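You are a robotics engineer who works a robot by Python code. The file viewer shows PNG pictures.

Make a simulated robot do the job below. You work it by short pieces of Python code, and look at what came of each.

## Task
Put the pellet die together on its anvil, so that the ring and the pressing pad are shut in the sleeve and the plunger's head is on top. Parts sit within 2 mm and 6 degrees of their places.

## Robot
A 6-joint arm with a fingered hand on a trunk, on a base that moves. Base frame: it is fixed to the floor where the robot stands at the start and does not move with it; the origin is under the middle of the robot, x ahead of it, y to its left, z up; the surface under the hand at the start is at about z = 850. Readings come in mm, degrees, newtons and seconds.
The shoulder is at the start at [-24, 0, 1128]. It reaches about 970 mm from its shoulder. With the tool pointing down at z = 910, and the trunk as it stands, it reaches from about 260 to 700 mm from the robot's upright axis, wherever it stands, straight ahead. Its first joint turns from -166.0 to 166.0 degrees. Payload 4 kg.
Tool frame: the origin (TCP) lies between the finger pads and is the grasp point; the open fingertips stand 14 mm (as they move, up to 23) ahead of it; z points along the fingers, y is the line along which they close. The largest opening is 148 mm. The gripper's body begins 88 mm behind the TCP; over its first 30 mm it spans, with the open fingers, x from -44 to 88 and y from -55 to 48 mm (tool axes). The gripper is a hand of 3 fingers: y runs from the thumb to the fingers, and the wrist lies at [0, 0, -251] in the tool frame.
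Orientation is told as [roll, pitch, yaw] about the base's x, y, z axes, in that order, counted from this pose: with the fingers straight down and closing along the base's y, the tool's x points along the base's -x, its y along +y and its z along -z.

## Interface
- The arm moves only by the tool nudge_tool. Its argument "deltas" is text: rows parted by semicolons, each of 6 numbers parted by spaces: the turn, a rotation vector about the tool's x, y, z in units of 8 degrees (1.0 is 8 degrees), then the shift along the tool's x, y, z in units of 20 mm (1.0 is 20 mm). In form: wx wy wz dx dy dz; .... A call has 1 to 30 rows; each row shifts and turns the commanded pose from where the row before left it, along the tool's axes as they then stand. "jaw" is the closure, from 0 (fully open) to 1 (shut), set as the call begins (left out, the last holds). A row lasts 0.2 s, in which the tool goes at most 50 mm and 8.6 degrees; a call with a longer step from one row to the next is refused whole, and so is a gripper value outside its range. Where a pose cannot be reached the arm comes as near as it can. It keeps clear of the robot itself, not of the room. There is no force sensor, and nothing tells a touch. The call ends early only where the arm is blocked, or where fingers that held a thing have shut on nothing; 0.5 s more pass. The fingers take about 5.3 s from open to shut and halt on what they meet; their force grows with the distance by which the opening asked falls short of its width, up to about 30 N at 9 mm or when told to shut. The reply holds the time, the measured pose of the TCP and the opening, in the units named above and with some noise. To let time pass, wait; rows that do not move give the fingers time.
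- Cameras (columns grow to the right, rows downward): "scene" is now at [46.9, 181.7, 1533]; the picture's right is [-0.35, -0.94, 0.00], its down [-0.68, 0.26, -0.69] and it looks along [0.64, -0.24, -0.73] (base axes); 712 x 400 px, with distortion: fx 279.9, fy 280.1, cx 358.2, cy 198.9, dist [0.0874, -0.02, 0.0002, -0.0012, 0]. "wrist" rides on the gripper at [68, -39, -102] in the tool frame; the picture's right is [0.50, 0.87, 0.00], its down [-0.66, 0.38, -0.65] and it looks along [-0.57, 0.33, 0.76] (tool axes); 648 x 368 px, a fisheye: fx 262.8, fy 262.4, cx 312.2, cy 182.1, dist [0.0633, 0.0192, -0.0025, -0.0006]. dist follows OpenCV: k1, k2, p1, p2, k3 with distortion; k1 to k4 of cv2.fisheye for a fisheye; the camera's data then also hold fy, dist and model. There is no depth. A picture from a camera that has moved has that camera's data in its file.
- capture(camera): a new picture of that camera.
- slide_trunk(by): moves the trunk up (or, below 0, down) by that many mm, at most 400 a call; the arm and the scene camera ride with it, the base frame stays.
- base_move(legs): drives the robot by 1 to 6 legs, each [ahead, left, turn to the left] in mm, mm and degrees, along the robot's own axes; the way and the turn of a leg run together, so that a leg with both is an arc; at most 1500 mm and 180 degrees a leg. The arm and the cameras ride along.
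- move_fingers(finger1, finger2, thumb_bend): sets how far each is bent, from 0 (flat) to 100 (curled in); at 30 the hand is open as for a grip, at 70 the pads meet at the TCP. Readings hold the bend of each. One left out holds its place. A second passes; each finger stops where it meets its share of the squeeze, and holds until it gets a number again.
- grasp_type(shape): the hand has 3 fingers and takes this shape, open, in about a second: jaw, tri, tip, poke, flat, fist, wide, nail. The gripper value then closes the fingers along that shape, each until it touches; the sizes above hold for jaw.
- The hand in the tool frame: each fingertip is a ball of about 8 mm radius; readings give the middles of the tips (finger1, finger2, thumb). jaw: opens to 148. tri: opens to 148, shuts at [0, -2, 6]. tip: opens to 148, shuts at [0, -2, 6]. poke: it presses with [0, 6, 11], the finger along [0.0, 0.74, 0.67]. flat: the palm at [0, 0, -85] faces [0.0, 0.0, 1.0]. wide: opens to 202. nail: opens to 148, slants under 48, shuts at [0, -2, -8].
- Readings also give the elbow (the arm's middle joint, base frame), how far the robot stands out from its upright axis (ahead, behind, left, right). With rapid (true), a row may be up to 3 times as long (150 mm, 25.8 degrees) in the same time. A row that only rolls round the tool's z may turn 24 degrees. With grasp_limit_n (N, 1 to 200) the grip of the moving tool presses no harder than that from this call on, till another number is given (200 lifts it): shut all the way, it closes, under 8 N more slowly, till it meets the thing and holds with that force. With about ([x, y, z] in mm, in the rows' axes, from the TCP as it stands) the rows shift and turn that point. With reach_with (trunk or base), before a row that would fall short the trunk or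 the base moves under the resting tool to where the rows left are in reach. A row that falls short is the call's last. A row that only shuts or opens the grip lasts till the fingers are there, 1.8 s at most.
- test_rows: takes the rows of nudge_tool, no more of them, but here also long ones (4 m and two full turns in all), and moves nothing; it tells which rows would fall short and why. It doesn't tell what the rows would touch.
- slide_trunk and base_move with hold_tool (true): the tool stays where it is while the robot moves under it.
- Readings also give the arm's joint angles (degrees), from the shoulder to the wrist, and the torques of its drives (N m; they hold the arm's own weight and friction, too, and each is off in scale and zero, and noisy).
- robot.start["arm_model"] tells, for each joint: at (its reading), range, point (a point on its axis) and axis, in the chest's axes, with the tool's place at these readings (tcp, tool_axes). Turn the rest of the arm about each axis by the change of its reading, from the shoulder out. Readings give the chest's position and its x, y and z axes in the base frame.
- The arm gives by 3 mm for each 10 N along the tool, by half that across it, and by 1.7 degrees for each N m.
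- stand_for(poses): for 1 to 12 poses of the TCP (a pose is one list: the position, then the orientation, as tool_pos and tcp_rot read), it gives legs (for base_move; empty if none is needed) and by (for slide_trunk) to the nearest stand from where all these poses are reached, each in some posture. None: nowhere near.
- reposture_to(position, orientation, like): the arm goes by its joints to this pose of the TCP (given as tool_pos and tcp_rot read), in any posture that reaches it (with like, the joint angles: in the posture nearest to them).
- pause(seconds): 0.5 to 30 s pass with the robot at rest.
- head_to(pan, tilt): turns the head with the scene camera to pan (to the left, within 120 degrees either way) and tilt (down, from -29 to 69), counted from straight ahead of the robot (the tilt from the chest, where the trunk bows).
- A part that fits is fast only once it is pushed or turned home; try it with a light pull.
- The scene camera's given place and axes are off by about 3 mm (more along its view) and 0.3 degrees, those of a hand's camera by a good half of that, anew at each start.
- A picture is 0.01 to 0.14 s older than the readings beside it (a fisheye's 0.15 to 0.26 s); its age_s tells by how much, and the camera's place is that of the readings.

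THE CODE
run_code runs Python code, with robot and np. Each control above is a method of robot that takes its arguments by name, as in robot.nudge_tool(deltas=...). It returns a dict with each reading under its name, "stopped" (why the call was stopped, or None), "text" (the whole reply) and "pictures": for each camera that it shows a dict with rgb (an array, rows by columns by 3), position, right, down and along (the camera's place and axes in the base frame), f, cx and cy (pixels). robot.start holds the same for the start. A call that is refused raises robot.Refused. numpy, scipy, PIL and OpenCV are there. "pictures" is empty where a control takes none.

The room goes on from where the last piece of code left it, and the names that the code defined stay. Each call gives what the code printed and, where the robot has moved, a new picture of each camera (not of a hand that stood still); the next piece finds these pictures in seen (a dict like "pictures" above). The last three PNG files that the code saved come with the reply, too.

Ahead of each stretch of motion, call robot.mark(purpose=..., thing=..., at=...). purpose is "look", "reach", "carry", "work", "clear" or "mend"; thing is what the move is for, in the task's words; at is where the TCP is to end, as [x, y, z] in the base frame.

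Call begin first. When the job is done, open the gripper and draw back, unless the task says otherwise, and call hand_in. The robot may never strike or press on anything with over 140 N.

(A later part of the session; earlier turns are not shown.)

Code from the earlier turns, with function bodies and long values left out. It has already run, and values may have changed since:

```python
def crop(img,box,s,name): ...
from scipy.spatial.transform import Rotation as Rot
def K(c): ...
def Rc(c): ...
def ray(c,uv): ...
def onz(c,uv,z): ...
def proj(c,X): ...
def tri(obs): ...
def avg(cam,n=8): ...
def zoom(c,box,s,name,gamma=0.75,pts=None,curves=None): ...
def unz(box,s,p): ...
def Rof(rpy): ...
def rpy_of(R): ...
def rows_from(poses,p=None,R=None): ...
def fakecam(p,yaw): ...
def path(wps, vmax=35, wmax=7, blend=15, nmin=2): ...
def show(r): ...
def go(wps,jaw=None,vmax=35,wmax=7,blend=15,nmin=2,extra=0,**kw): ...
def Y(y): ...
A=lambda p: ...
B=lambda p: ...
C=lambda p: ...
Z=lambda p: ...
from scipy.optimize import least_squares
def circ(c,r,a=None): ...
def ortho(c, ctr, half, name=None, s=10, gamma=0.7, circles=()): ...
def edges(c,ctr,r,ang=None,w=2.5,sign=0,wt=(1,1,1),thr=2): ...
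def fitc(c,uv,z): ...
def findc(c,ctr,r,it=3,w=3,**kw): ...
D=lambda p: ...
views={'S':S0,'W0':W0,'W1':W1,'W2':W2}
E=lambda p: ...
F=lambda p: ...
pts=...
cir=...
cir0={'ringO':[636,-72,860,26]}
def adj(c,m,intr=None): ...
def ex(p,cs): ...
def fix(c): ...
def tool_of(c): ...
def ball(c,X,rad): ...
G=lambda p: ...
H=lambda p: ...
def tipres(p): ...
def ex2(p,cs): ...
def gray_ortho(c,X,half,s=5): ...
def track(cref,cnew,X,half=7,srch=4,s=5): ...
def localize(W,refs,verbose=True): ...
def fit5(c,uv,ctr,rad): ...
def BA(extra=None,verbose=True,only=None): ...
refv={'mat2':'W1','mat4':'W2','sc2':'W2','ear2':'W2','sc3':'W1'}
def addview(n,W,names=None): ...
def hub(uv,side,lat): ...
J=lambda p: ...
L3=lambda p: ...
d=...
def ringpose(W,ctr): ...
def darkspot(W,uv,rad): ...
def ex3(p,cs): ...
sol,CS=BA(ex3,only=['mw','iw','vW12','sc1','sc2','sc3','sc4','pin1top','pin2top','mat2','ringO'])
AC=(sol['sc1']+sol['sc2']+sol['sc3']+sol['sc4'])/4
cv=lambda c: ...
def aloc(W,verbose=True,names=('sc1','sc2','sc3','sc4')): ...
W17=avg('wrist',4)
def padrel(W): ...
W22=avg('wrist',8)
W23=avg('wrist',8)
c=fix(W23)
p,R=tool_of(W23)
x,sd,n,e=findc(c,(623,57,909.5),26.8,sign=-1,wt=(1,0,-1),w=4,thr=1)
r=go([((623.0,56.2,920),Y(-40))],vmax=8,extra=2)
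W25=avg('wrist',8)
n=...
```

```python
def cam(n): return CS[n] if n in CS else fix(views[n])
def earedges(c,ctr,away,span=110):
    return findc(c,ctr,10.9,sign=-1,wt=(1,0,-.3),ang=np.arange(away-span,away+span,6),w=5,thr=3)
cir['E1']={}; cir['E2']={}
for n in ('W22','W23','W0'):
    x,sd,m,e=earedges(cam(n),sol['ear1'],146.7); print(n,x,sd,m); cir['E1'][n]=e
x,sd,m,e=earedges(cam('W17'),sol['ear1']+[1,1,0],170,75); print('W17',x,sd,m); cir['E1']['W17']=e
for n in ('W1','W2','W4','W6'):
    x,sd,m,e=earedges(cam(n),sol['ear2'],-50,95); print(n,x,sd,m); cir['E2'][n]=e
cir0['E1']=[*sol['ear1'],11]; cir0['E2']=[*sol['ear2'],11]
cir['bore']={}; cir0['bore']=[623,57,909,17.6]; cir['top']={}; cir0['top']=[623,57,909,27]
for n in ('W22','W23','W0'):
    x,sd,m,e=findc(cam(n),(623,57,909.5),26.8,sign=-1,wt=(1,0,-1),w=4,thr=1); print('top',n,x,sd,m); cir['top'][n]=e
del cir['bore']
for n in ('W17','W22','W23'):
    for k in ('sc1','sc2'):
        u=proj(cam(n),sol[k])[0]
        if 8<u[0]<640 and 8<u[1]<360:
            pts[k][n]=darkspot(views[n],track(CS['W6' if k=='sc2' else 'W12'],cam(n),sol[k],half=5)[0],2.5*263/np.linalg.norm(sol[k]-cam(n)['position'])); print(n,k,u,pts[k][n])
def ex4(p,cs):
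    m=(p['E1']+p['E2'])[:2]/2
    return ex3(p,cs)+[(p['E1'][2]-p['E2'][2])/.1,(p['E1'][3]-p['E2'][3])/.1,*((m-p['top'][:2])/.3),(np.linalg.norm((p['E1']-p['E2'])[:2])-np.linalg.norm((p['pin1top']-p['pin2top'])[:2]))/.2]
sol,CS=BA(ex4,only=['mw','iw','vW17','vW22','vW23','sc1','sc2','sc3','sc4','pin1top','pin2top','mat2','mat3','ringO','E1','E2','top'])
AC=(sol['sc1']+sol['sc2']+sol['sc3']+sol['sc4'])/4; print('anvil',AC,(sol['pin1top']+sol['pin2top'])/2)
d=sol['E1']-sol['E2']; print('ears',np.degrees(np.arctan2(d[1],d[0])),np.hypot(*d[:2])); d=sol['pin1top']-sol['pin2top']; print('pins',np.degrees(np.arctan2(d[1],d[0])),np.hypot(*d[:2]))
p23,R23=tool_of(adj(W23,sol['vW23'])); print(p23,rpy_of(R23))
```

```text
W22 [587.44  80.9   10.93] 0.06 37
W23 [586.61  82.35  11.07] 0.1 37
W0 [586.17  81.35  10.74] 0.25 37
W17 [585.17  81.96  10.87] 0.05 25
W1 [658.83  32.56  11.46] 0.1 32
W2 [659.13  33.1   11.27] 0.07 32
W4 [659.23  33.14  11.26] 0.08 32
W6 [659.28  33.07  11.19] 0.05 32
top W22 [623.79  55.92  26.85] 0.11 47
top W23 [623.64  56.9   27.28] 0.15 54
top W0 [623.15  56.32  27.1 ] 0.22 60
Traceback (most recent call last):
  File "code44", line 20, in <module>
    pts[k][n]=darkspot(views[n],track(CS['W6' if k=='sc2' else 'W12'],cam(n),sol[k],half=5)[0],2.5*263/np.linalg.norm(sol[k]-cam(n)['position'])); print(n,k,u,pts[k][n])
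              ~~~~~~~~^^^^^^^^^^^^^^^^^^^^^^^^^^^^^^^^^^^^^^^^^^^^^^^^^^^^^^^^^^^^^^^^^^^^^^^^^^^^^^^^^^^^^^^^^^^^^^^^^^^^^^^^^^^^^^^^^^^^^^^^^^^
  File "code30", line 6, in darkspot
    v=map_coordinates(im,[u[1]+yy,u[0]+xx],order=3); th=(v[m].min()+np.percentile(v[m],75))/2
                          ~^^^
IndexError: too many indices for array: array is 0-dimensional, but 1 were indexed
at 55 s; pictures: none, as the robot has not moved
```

```python
for n in ('W17','W22','W23'):
    for k in ('sc1','sc2'):
        u=proj(cam(n),sol[k])[0]
        if 8<u[0]<640 and 8<u[1]<360:
            uv,q=track(CS['W6' if k=='sc2' else 'W12'],cam(n),sol[k],half=5,srch=6)
            print(n,k,u,uv,q)
            if q>.7: pts[k][n]=darkspot(views[n],uv,2.5*263/np.linalg.norm(sol[k]-cam(n)['position'])); print('   ',pts[k][n])
def ex4(p,cs):
    m=(p['E1']+p['E2'])[:2]/2
    return ex3(p,cs)+[(p['E1'][2]-p['E2'][2])/.1,(p['E1'][3]-p['E2'][3])/.1,*((m-p['top'][:2])/.3),(np.linalg.norm((p['E1']-p['E2'])[:2])-np.linalg.norm((p['pin1top']-p['pin2top'])[:2]))/.2]
sol,CS=BA(ex4,only=['mw','iw','vW17','vW22','vW23','sc1','sc2','sc3','sc4','pin1top','pin2top','mat2','mat3','ringO','E1','E2','top'])
AC=(sol['sc1']+sol['sc2']+sol['sc3']+sol['sc4'])/4; print('anvil',AC,(sol['pin1top']+sol['pin2top'])/2)
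d=sol['E1']-sol['E2']; print('ears',np.degrees(np.arctan2(d[1],d[0])),np.hypot(*d[:2])); d=sol['pin1top']-sol['pin2top']; print('pins',np.degrees(np.arctan2(d[1],d[0])),np.hypot(*d[:2]))
p23,R23=tool_of(adj(W23,sol['vW23'])); print(p23,rpy_of(R23))
```

```text
W17 sc1 [ 75.25 112.37] None 0
W17 sc2 [ 93.41 250.63] [ 93.92 248.97] 0.6583736
W22 sc2 [ 26.76 116.67] [ 27.16 118.11] 0.8898057
    [ 27.05 118.62]
cost 120.30005113999849
mw [-1.24  0.86  0.99  0.11 -0.03 -0.15] +- [0.3  0.37 0.85 0.13] 
iw [0.05 0.29 0.82] +- [0.2  0.59 0.61] 
vW17 [ 0.15  0.83  0.02 -0.02  0.01  0.01] +- [0.47 0.37 0.46 0.08] 
vW22 [ 0.34 -0.7  -1.27  0.04  0.05  0.13] +- [0.33 0.35 0.37 0.08] 
vW23 [-0.32 -0.45  0.58  0.06 -0.02 -0.03] +- [0.32 0.34 0.37 0.08] 
mat2 [ 619.39 -160.28  852.82] +- [0.7  0.54 0.9 ] {'S': [-0.0, 0.1], 'W0': [0.1, -0.3], 'W1': [0.0, 0.2], 'W12': [0.1, 1.1], 'W22': [-0.0, -0.3], 'W23': [0.0, -0.1]}
mat3 [625.27 137.76 853.01] +- [0.77 0.54 0.91] {'S': [-0.3, -0.2], 'W0': [0.1, 0.0], 'W1': [-0.4, -0.3], 'W17': [0.0, -0.0], 'W22': [0.0, 0.1]}
sc1 [486.92 -90.32 873.1 ] +- [0.54 0.45 0.85] {'S': [0.1, -0.4], 'W0': [-0.1, -0.0], 'W1': [0.1, 0.1], 'W12': [0.3, -0.4]}
sc2 [ 561.25 -194.49  873.06] +- [0.6  0.57 0.84] {'S': [-0.0, 0.0], 'W0': [0.1, 0.0], 'W1': [0.1, -0.1], 'W2': [-0.1, -0.1], 'W3': [-0.1, 0.3], 'W4': [0.1, -0.0], 'W6': [-0.1, -0.2], 'W7': [0.1, 0.2], 'W8': [-0.1, 0.0], 'W22': [0.1, -0.0]}
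sc3 [ 505.6  -234.19  873.19] +- [0.62 0.64 0.86] {'S': [-0.0, -0.1], 'W1': [0.0, -0.2], 'W2': [0.0, 0.8], 'W12': [-0.2, -0.5]}
pin2top [ 522.14 -198.01  905.77] +- [0.6  0.56 0.82] {'W0': [-0.6, 0.2], 'W1': [-0.4, 0.1], 'W2': [0.1, -0.5], 'W12': [0.1, 0.1]}
pin1top [ 471.23 -126.66  906.04] +- [0.56 0.49 0.89] {'S': [0.1, -0.9], 'W1': [0.2, -0.1], 'W12': [-0.0, -0.1]}
sc4 [ 431.19 -129.97  873.24] +- [0.57 0.53 0.9 ] {'W12': [-0.0, 0.6], 'S': [0.0, 0.4]}
ringO [634.74 -73.17 863.09  25.74] +- [0.66 0.39 0.92 0.11] 
E1 [586.21  81.73 867.36  10.98] +- [0.67 0.38 0.93 0.07] 
E2 [658.67  32.33 867.37  11.1 ] +- [0.76 0.48 0.93 0.08] 
top [622.46  56.72 910.03  26.8 ] +- [0.73 0.37 0.94 0.12] 
anvil [ 496.24 -162.24  873.15] [ 496.69 -162.34  905.91]
ears 145.71382179708294 87.7029757559899
pins 125.50677583272706 87.65551283686534
[623.    56.59 900.2 ] [ -0.18   0.21 -40.18]
at 55 s; pictures: none, as the robot has not moved
```

```python
robot.mark(purpose='carry',thing='sleeve',at=[497,-162,956])
r=go([((622,54,972),Y(-41)),((497.4,-162,975),Y(-60.1)),((497.4,-162,957.5),Y(-60.1))],vmax=22,blend=8,extra=3)
W26=avg('wrist',8); W26['r']=r
c=fix(W26); print(tool_of(W26)[0],rpy_of(tool_of(W26)[1]))
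zoom(W26,(180,0,480,260),4,'a.png',gamma=.6,pts=[proj(c,sol[k])[0] for k in ('sc1','sc2','sc3','sc4','pin1top','pin2top','mat2')])
```

```text
stopped None | t 59.5 pos [497.7, -161.7, 955.5] cmd [ 497.4 -162.   957.5] rot [-0.2, -0.3, -60.4] w 49.0 bend [58.0, 58.0, 57.0] 
 tips [[26.9, 15.9, 4.3], [-27.0, 14.9, 5.4], [0.5, -31.1, 4.7]] 
 tq [0.09, -24.35, -1.22, -9.04, -0.13, -0.05, 0.08] q [17.5, 30.2, 0.0, 93.1, 2.5, 49.5, -48.7] chest [-53.3, -0.2, 1131.5]
[ 496.27 -162.37  956.45] [ -0.23  -0.26 -60.39]
at 60 s; pictures: scene, wrist, a.png
```

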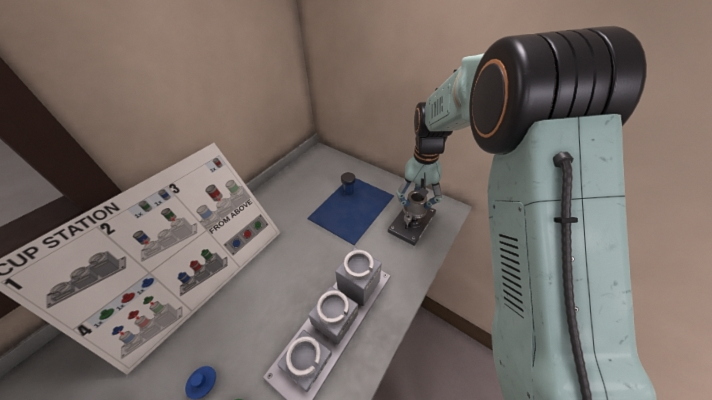

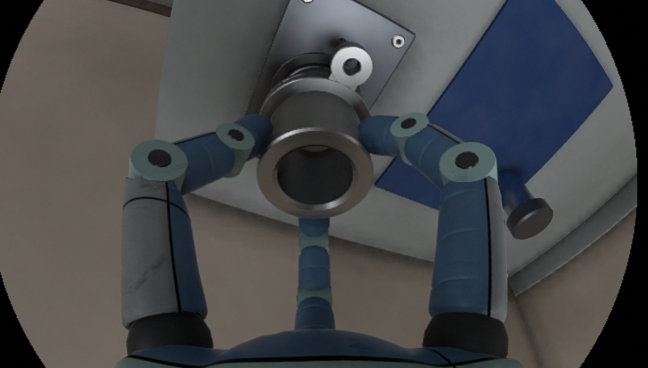

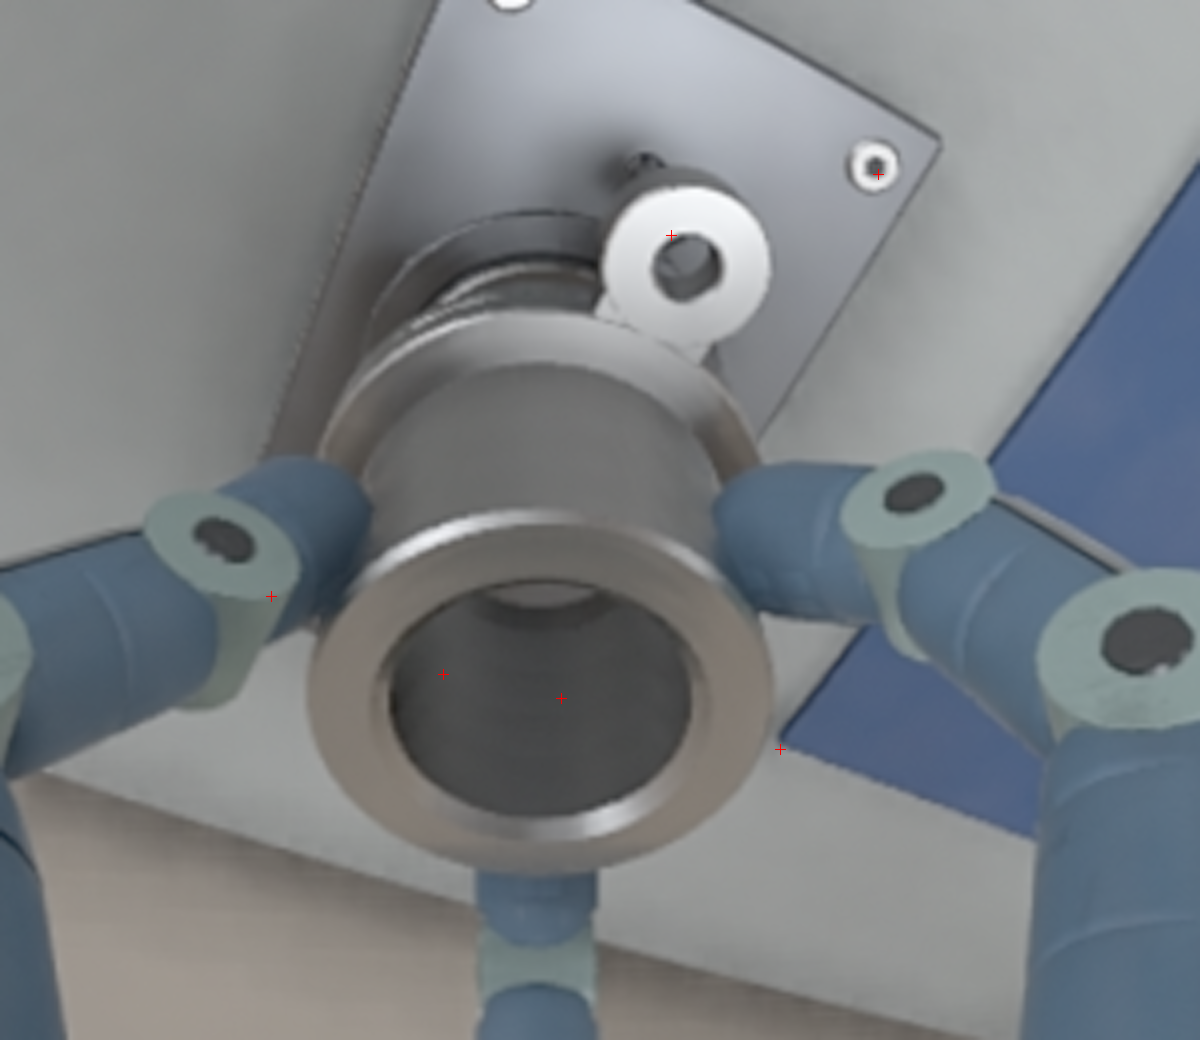

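```python
def aloc2(W,verbose=True,names=('sc1','mat2','mat3')):
    c=fix(W); ob=[]
    for k in names:
        u=proj(c,sol[k])[0]
        if not(8<u[0]<640 and 5<u[1]<360): continue
        if k.startswith('sc'):
            uv,q=track(CS['W1'],c,sol[k],half=5)
            if q>.6: ob.append((k,darkspot(W,uv,2.9*263/np.linalg.norm(sol[k]-c['position']))))
        else:
            uv,q=track(CS['W1' if k=='mat2' else 'W17'],c,sol[k],half=5)
            if q>.85: ob.append((k,uv))
    def res(v):
        cc=adj(W,sol['mw']+v,sol['iw']); return np.concatenate([v/[.9,.9,.9,.08,.08,.08]]+[(proj(cc,sol[k])[0]-uv)/(.25 if k[0]=='s' else .5) for k,uv in ob])
    f=least_squares(res,np.zeros(6),loss='soft_l1',f_scale=2)
    if verbose: print([k for k,_ in ob],'v',f.x,'res',f.fun[6:])
    return adj(W,sol['mw']+f.x,sol['iw']),tool_of(adj(W,f.x))
c23=CS['W23']; SC=np.array([*((sol['E1']+sol['E2'])[:2]/4+sol['top'][:2]/2),854.]); eu=(sol['E1']-sol['E2'])[:3]; eu/=np.linalg.norm(eu)
feats=[((*sol['E1'][:3],),10.98,np.arange(40,255,8),-1,(1,1,1)),((*sol['top'][:3],),26.8,np.arange(-90,70,6),0,(1,0,-1)),((*sol['top'][:2],908),17.6,np.arange(-100,80,6),1,(1,1,1)),((*sol['top'][:2],909),26.8,np.arange(130,210,6),-1,(1,1,1))]
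def sleeve_pose(W):
    # rigid motion of the sleeve in the camera against picture W23
    cw=dict(c23); cw['rgbf']=W['rgbf']; data=[]
    for ctr,rad,a,sg,wt in feats:
        for ai in a:
            e0=edges(c23,ctr,rad,[ai],w=2.5,sign=sg,wt=wt,thr=1) if (ctr,ai) not in cache else cache[(ctr,ai)]; cache[(ctr,ai)]=e0
            e1=edges(cw,ctr,rad,[ai],w=3,sign=sg,wt=wt,thr=1)
            if len(e0) and len(e1):
                t=np.diff(proj(c23,circ(ctr,rad,[ai,ai+.5])),axis=0)[0]; data.append((onz(c23,e0[0],ctr[2]),e1[0],np.array([t[1],-t[0]])/np.linalg.norm(t)))
    X,U,N=[np.array(z) for z in zip(*data)]; O=SC+[0,0,41]
    T=lambda v,X:(X-O)@Rot.from_rotvec(v[3:],degrees=True).as_matrix().T+O+v[:3]
    f=least_squares(lambda v:np.r_[((proj(c23,T(v,X))-U)*N).sum(1)/.3,v/1.],np.zeros(6),loss='soft_l1')
    print('in-hand change',f.x,len(X),np.median(np.abs(f.fun))*.3)
    return lambda cnow,X:(T(f.x,np.array(X))-c23['position'])@Rc(c23)@Rc(cnow).T+cnow['position']
cache={}
def report(W):
    c,(p,R)=aloc2(W); print('tool',p,rpy_of(R)); T=sleeve_pose(W)
    h1,h2,b,t=T(c,[SC+43.83*eu,SC-43.83*eu,SC,SC+[0,0,56]])
    print('hole1-pin1',h1-sol['pin1top'],'hole2-pin2',h2-sol['pin2top'],'bottom',b,'lean deg',np.degrees((t-b)[:2]/56),'dir',np.degrees(np.arctan2(*(h1-h2)[1::-1]))); return c,h1
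c,h1=report(W26)
zoom(W26,(320,30,385,95),14,'a.png',gamma=.8,curves=[proj(c,circ(h1,4.5)),proj(c,circ(sol['pin1top'],2.65)),proj(c,circ(sol['pin1top']*[1,1,0]+[0,0,872],4))])
zoom(W26,(320,30,385,95),14,'b.png',gamma=.8)
```

```text
['sc1', 'mat2', 'mat3'] v [ 0.48  1.27 -0.1  -0.06 -0.01  0.  ] res [ 0.13 -0.2   0.26  1.74 -0.56 -0.06]
tool [ 497.37 -162.46  957.44] [ -0.21  -0.31 -60.4 ]
in-hand change [ 0.88 -0.48 -0.58 -0.07 -0.25 -0.73] 95 0.173624986988552
hole1-pin1 [ 1.73 -0.58  4.04] hole2-pin2 [ 0.8  -1.23  5.49] bottom [ 497.96 -163.24  910.67] lean deg [-0.45  0.62] dir 124.7627699327597
at 60 s; pictures: a.png, b.png
```

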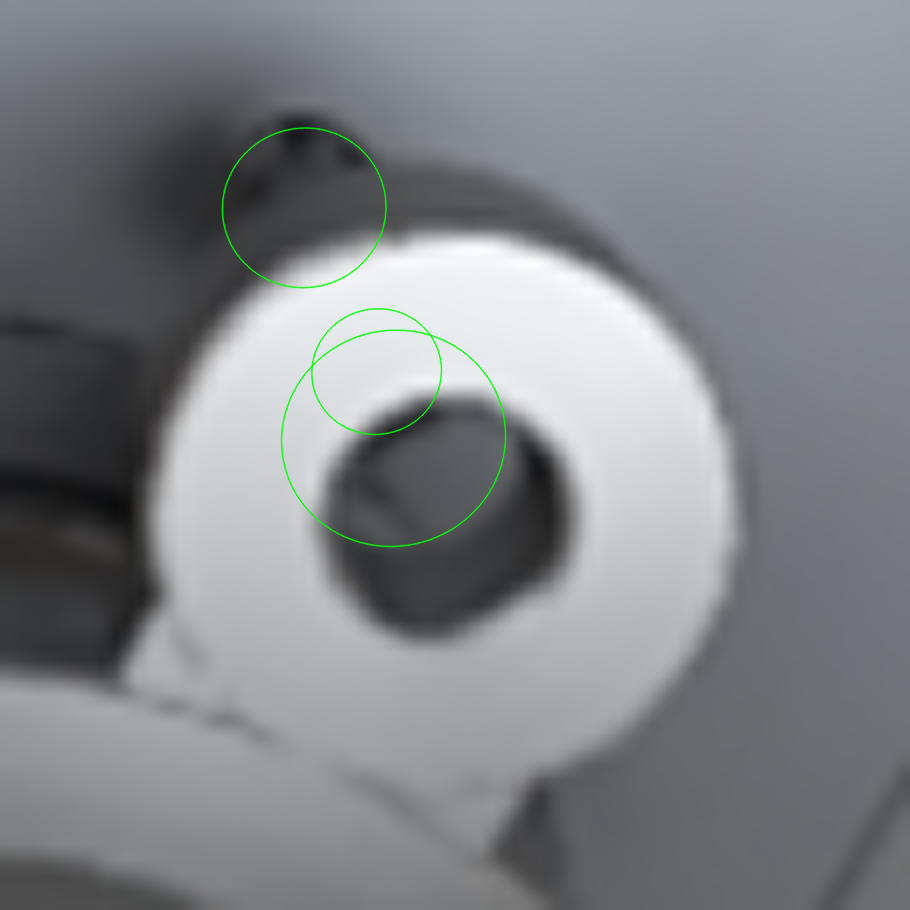

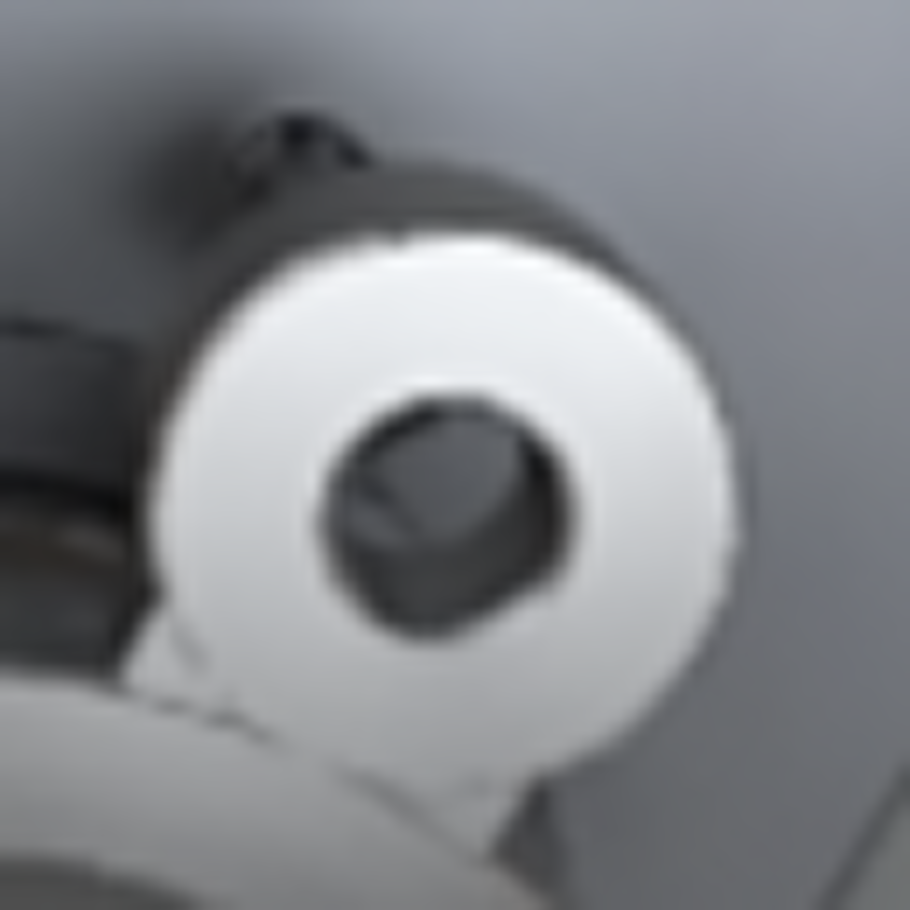

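```python
robot.mark(purpose='carry',thing='sleeve',at=[496,-161.5,953])
RS=Rof([0.35,0.4,-59.7])
r=go([((496.4,-161.4,954.3),RS)],vmax=4,extra=2)
W27=avg('wrist',8); W27['r']=r
c,h1=report(W27)
zoom(W27,(320,30,385,95),12,'a.png',gamma=.8,curves=[proj(c,circ(h1,4.5)),proj(c,circ(sol['pin1top'],2.65)),proj(c,circ(sol['pin1top']*[1,1,0]+[0,0,872],4))])
zoom(W27,(320,30,385,95),12,'b.png',gamma=.8)
```

```text
stopped None | t 60.4 pos [497.9, -160.8, 953.7] cmd [ 496.4 -161.4  954.3] rot [0.1, 0.2, -59.8] w 49.0 bend [58.0, 58.0, 57.0] 
 tips [[26.9, 15.9, 4.3], [-27.0, 14.9, 5.4], [0.5, -31.1, 4.7]] 
 tq [0.29, -23.67, -1.3, -9.36, -0.07, 0.04, 0.06] q [17.7, 30.4, 0.0, 93.3, 3.2, 49.2, -49.8] chest [-53.2, -0.2, 1131.5]
['sc1', 'mat2', 'mat3'] v [-0.32  0.62  0.03 -0.06 -0.03 -0.02] res [-0.11 -0.39  0.69  2.41 -0.9   0.02]
tool [ 496.33 -161.18  954.54] [  0.24   0.09 -59.85]
in-hand change [ 0.91 -0.45 -0.62  0.06 -0.3  -0.61] 95 0.18404844467324197
hole1-pin1 [0.54 0.96 1.39] hole2-pin2 [0.44 0.9  2.24] bottom [ 497.18 -161.41  907.72] lean deg [-0.72 -0.06] dir 125.43175338633645
at 60 s; pictures: scene, wrist, a.png, b.png
```

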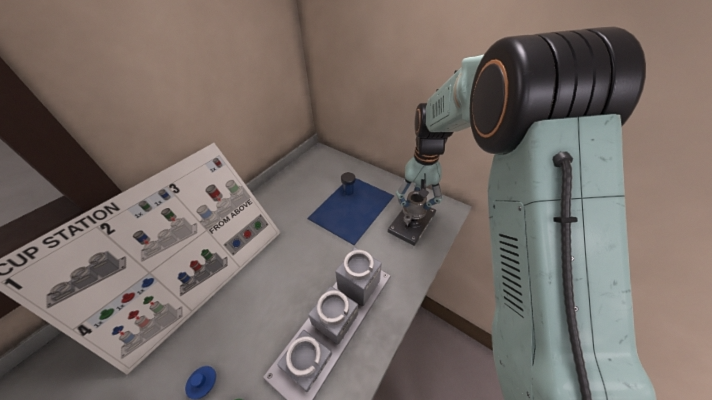

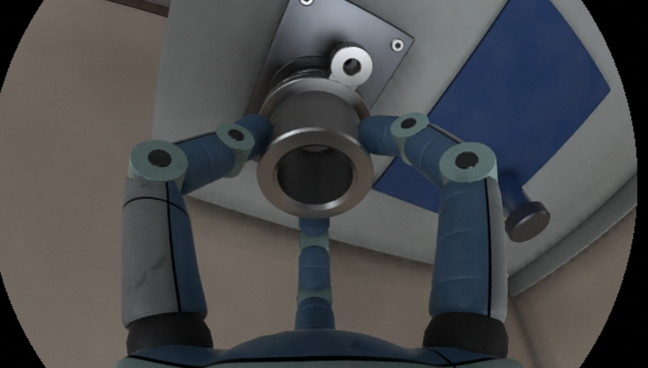

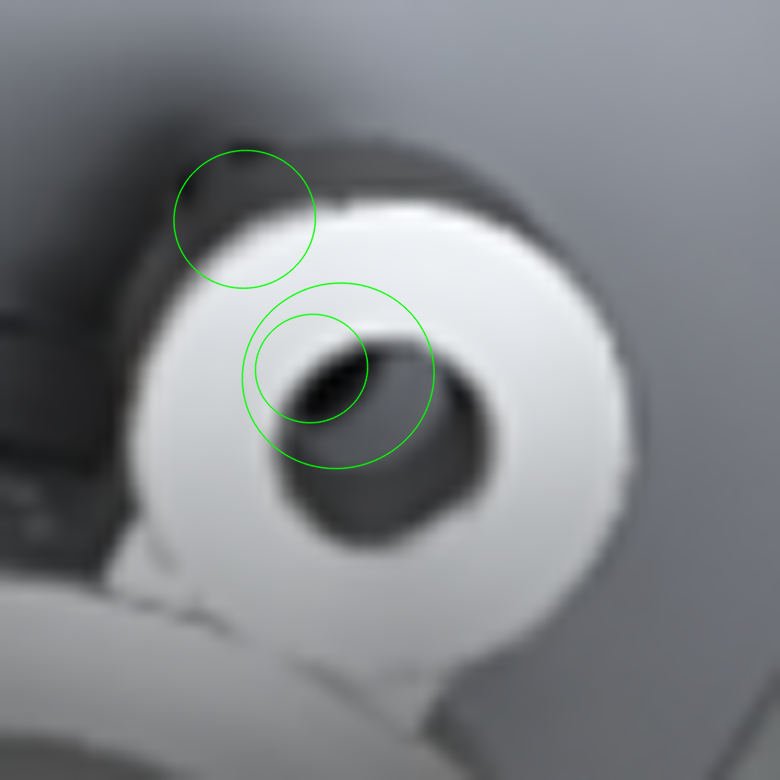

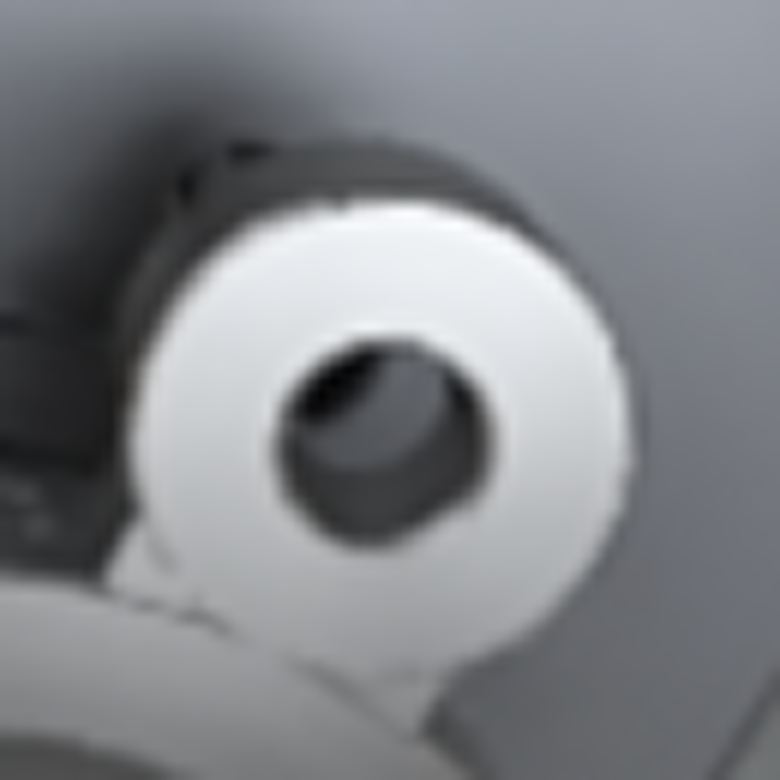

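```python
robot.mark(purpose='carry',thing='sleeve',at=[496,-162,940])
RS=Rot.from_rotvec([0,.5,0],degrees=True).as_matrix()@RS
r=go([((496.3,-162.0,952.5),RS),((496.3,-162.0,940),RS)],vmax=4.5,blend=.7,extra=2)
W28=avg('wrist',8); W28['r']=r
c,h1=report(W28)
zoom(W28,(220,10,440,240),5,'a.png',gamma=.7)
```

```text
stopped None | t 61.9 pos [497.1, -161.8, 939.3] cmd [ 496.3 -162.   940. ] rot [-0.1, 0.3, -59.9] w 49.0 bend [58.0, 58.0, 57.0] 
 tips [[26.9, 15.9, 4.3], [-27.0, 16.7, 5.4], [0.5, -31.1, 4.7]] 
 tq [-0.34, -24.03, -1.07, -7.82, 0.05, 0.47, 0.11] q [17.7, 31.8, 0.0, 93.4, 3.2, 48.0, -49.8] chest [-53.1, -0.3, 1131.5]
['sc1', 'mat2', 'mat3'] v [-0.61  0.67 -0.33 -0.05 -0.01 -0.02] res [-0.14 -0.24  0.27  1.7  -0.22 -0.19]
tool [ 496.17 -161.71  939.68] [ -0.13   0.36 -59.9 ]
in-hand change [ 0.79 -0.44 -0.61 -0.29 -0.69 -0.24] 93 0.172421241564278
hole1-pin1 [ -0.13   0.06 -13.63] hole2-pin2 [  0.16   0.27 -12.45] bottom [ 496.7  -162.17  892.87] lean deg [-0.52  0.35] dir 125.74530377572151
at 62 s; pictures: scene, wrist, a.png
```

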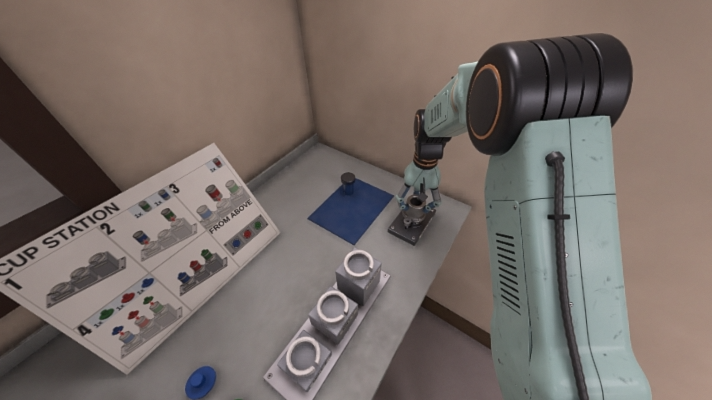

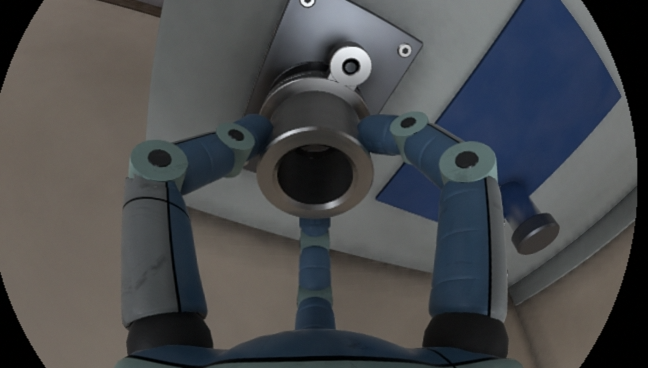

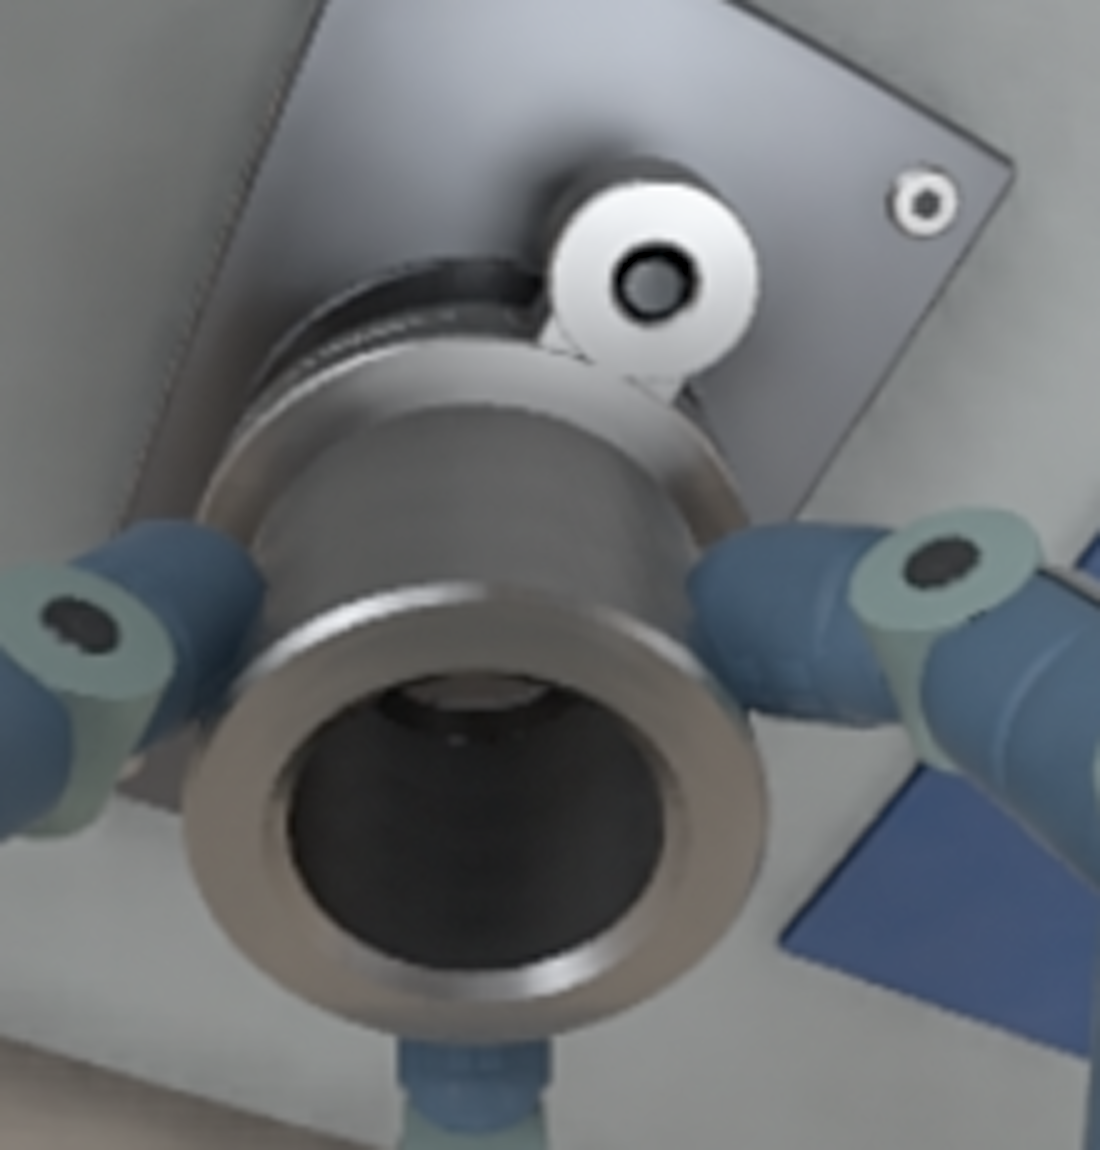

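```python
robot.mark(purpose='carry',thing='sleeve',at=[496.5,-162,920])
r=go([((496.7,-162.2,917),RS)],vmax=4.5,extra=2)
W29=avg('wrist',8); W29['r']=r
c,h1=report(W29)
zoom(W29,(220,10,440,240),5,'a.png',gamma=.7)
S29=avg('scene',8); zoom(S29,(380,180,445,250),12,'b.png',gamma=.7)
```

```text
stopped None | t 63.8 pos [498.3, -161.8, 917.5] cmd [ 496.7 -162.2  917. ] rot [-0.1, 0.3, -59.9] w 49.0 bend [58.0, 58.0, 57.0] 
 tips [[26.9, 15.9, 4.3], [-27.0, 16.7, 5.4], [0.5, -31.1, 4.7]] 
 tq [-0.32, -19.29, -1.37, -5.63, -0.07, 0.14, 0.13] q [17.6, 34.0, 0.0, 93.6, 3.3, 45.8, -49.9] chest [-53.6, -0.8, 1131.0]
['sc1', 'mat2'] v [ 0.36  0.82 -0.97 -0.04  0.03 -0.  ] res [-0.11 -0.23  0.69  1.47]
tool [ 496.26 -161.86  919.02] [ -0.21   0.34 -59.94]
in-hand change [ 0.82 -0.42 -0.18 -0.26 -0.38 -0.09] 97 0.14571912828664912
hole1-pin1 [ -0.32  -0.09 -33.66] hole2-pin2 [  0.12   0.23 -32.87] bottom [ 496.59 -162.27  872.64] lean deg [-0.18  0.28] dir 125.8643351846772
at 64 s; pictures: scene, wrist, a.png, b.png
```

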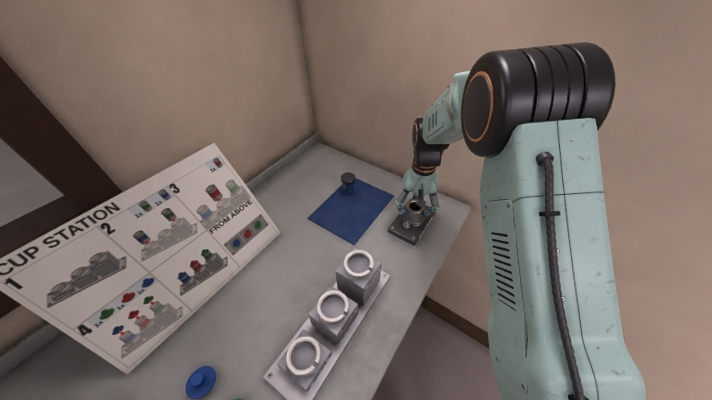

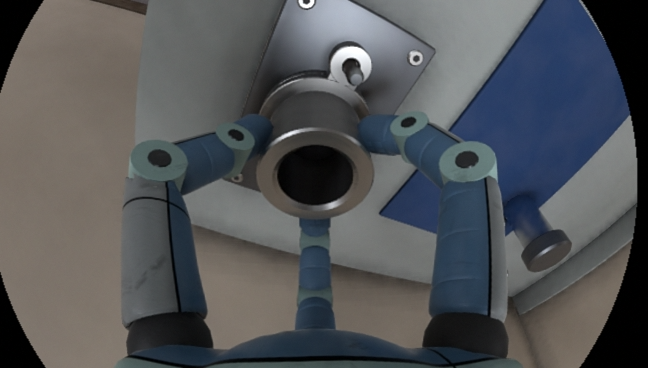

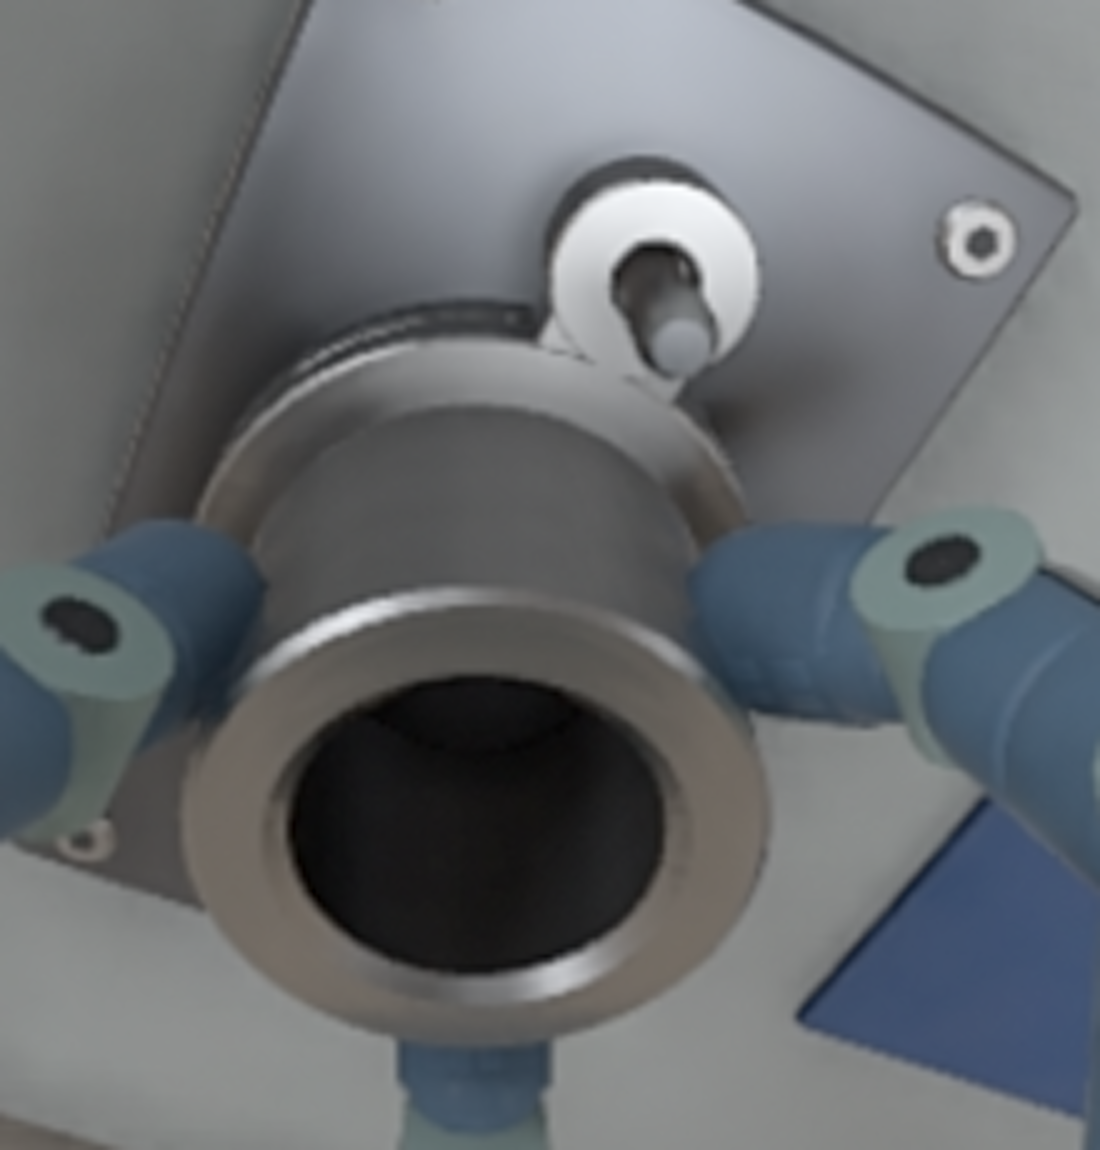

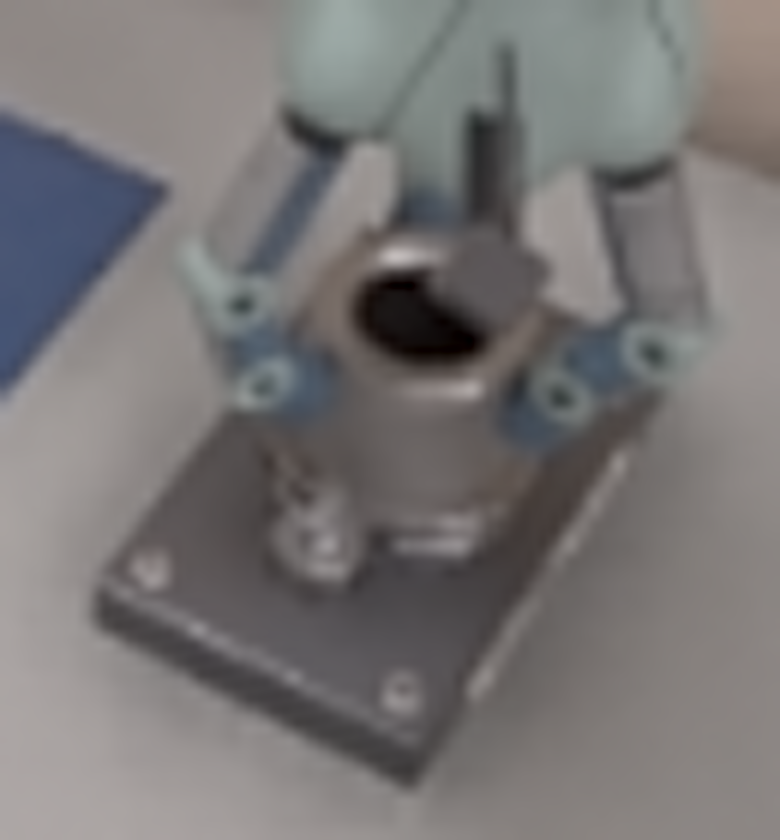

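```python
robot.mark(purpose='work',thing='sleeve',at=[496.5,-162,918])
r=go([((496.7,-162.2,913),RS)],vmax=3,extra=2)
W30=avg('wrist',8); W30['r']=r
c,h1=report(W30); c30=c
# plunger from stored views
def headfit(c,z,w=4):
    return findc(c,(685.5,-21,z),22.5,sign=-1,wt=(1,0,-1),w=w,thr=.8)
print(sol['head'])
c25=fix(W25)
zoom(W22,(180,160,280,280),8,'a.png',gamma=.6,curves=[proj(CS['W22'],circ((685.5,-21,z),rr)) for z,rr in ((923,22.5),(854,17))])
zoom(W30,(490,180,590,290),8,'b.png',gamma=.6,curves=[proj(c,circ((685.5,-21,z),rr)) for z,rr in ((923,22.5),(854,17))])
```

```text
stopped None | t 64.7 pos [498.1, -161.8, 917.0] cmd [ 496.7 -162.2  913. ] rot [-0.1, 0.3, -59.8] w 49.5 bend [58.0, 58.0, 57.0] 
 tips [[26.9, 15.9, 4.3], [-27.0, 16.7, 5.4], [0.5, -31.1, 4.7]] 
 tq [-0.43, -14.82, -1.25, -2.78, -0.11, 0.58, 0.14] q [17.5, 34.0, 0.0, 93.7, 3.2, 45.6, -49.9] chest [-53.8, -0.7, 1131.0]
['sc1', 'mat2'] v [-0.47  0.91 -0.53 -0.05  0.   -0.  ] res [-0.18 -0.2   0.38  1.39]
tool [ 496.18 -161.93  918.74] [ -0.12   0.31 -59.85]
in-hand change [ 0.84 -0.39  0.16 -0.26 -0.43 -0.13] 96 0.17479160254963685
hole1-pin1 [ -0.29  -0.16 -33.66] hole2-pin2 [  0.21   0.2  -32.75] bottom [ 496.65 -162.31  872.7 ] lean deg [-0.32  0.27] dir 125.9097980423618
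[686.45 -20.74 922.86]
at 65 s; pictures: scene, wrist, a.png, b.png
```

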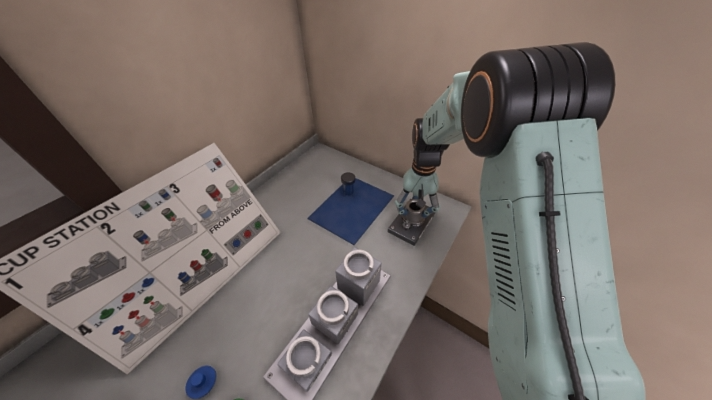

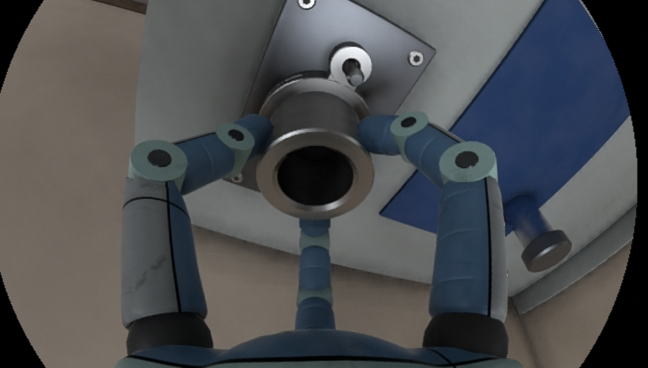

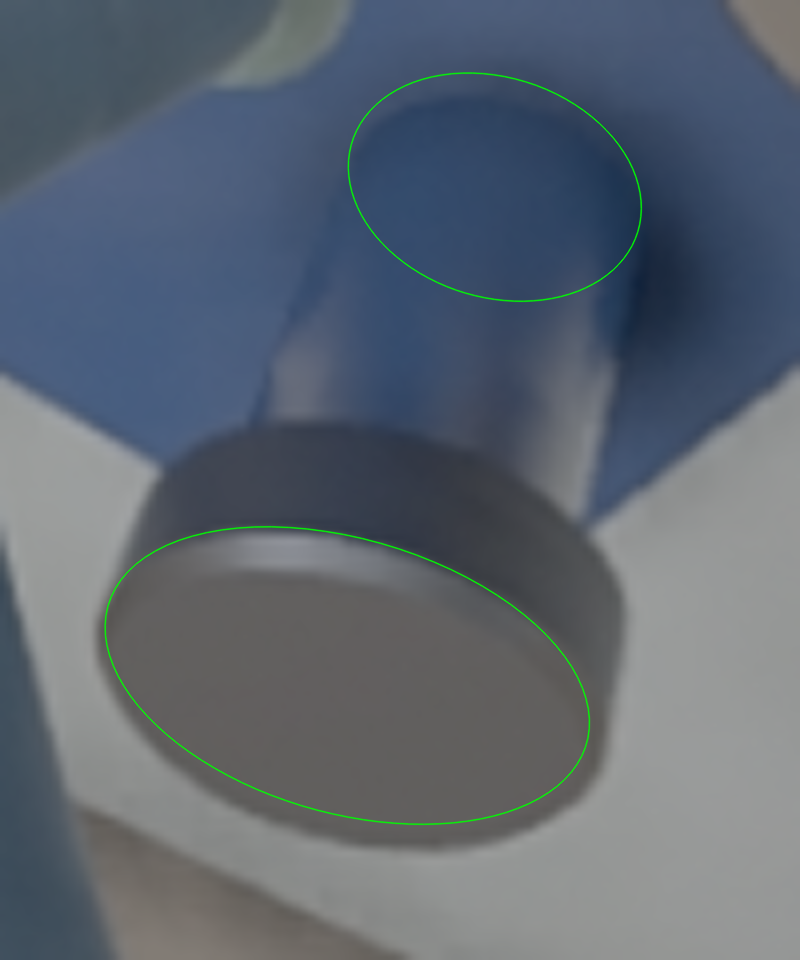

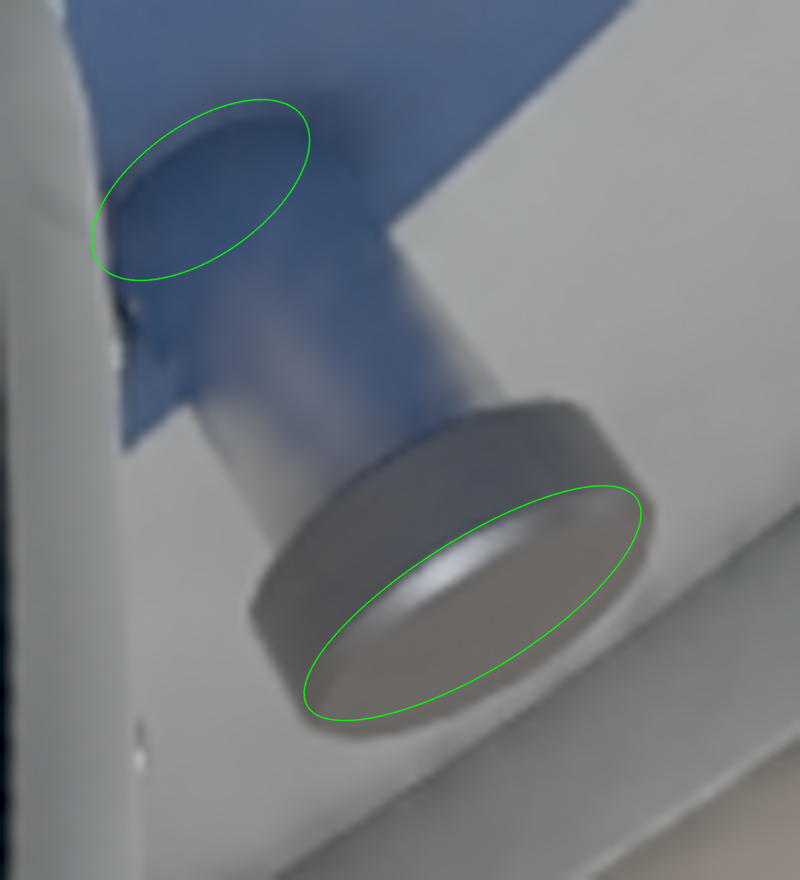

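```python
robot.mark(purpose='clear',thing='sleeve',at=[496.7,-162,919])
r=go([((496.9,-162.2,918.5),RS)],jaw=0.56,nmin=1,extra=2)
assert r['width']>59
robot.mark(purpose='reach',thing='plunger',at=[686,-21,923])
r=go([((497,-162,962),Y(-60)),((686,-21.5,960),Y(-60)),((686,-21.5,923),Y(-60))],vmax=28,blend=8,extra=2)
W31=avg('wrist',8); W31['r']=r
c=fix(W31); p,R=tool_of(W31); print(p,rpy_of(R))
zoom(W31,(220,30,420,250),5,'a.png',gamma=.6,curves=[proj(c,circ((p[0],p[1],z),rr)) for z,rr in ((923.5,23.7),(857,17))])
```

```text
stopped None | t 65.7 pos [495.8, -160.4, 917.4] cmd [ 496.9 -162.2  918.5] rot [-0.1, 0.5, -59.8] w 66.1 bend [53.0, 52.0, 52.0] 
 tips [[33.9, 20.3, 4.8], [-35.5, 20.7, 5.3], [-0.1, -39.8, 6.2]] 
 tq [0.08, -20.15, -1.21, -6.85, -0.13, 0.07, 0.13] q [17.5, 33.9, 0.0, 93.8, 3.4, 45.7, -49.9] chest [-53.5, -0.8, 1130.9]
stopped None | t 69.4 pos [686.5, -19.9, 922.2] cmd [686.  -21.5 923. ] rot [-0.1, 0.1, -59.9] w 65.6 bend [53.0, 52.0, 52.0] 
 tips [[34.9, 20.4, 6.8], [-35.1, 20.3, 5.2], [-0.1, -39.8, 6.2]] 
 tq [-0.97, -26.91, -1.25, -7.81, -0.17, -0.06, 0.14] q [1.6, 62.9, 0.0, 33.2, 0.2, 76.5, -31.7] chest [-53.5, -0.8, 1130.9]
[686.25 -19.61 922.25] [ -0.09   0.08 -59.88]
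at 69 s; pictures: scene, wrist, a.png
```

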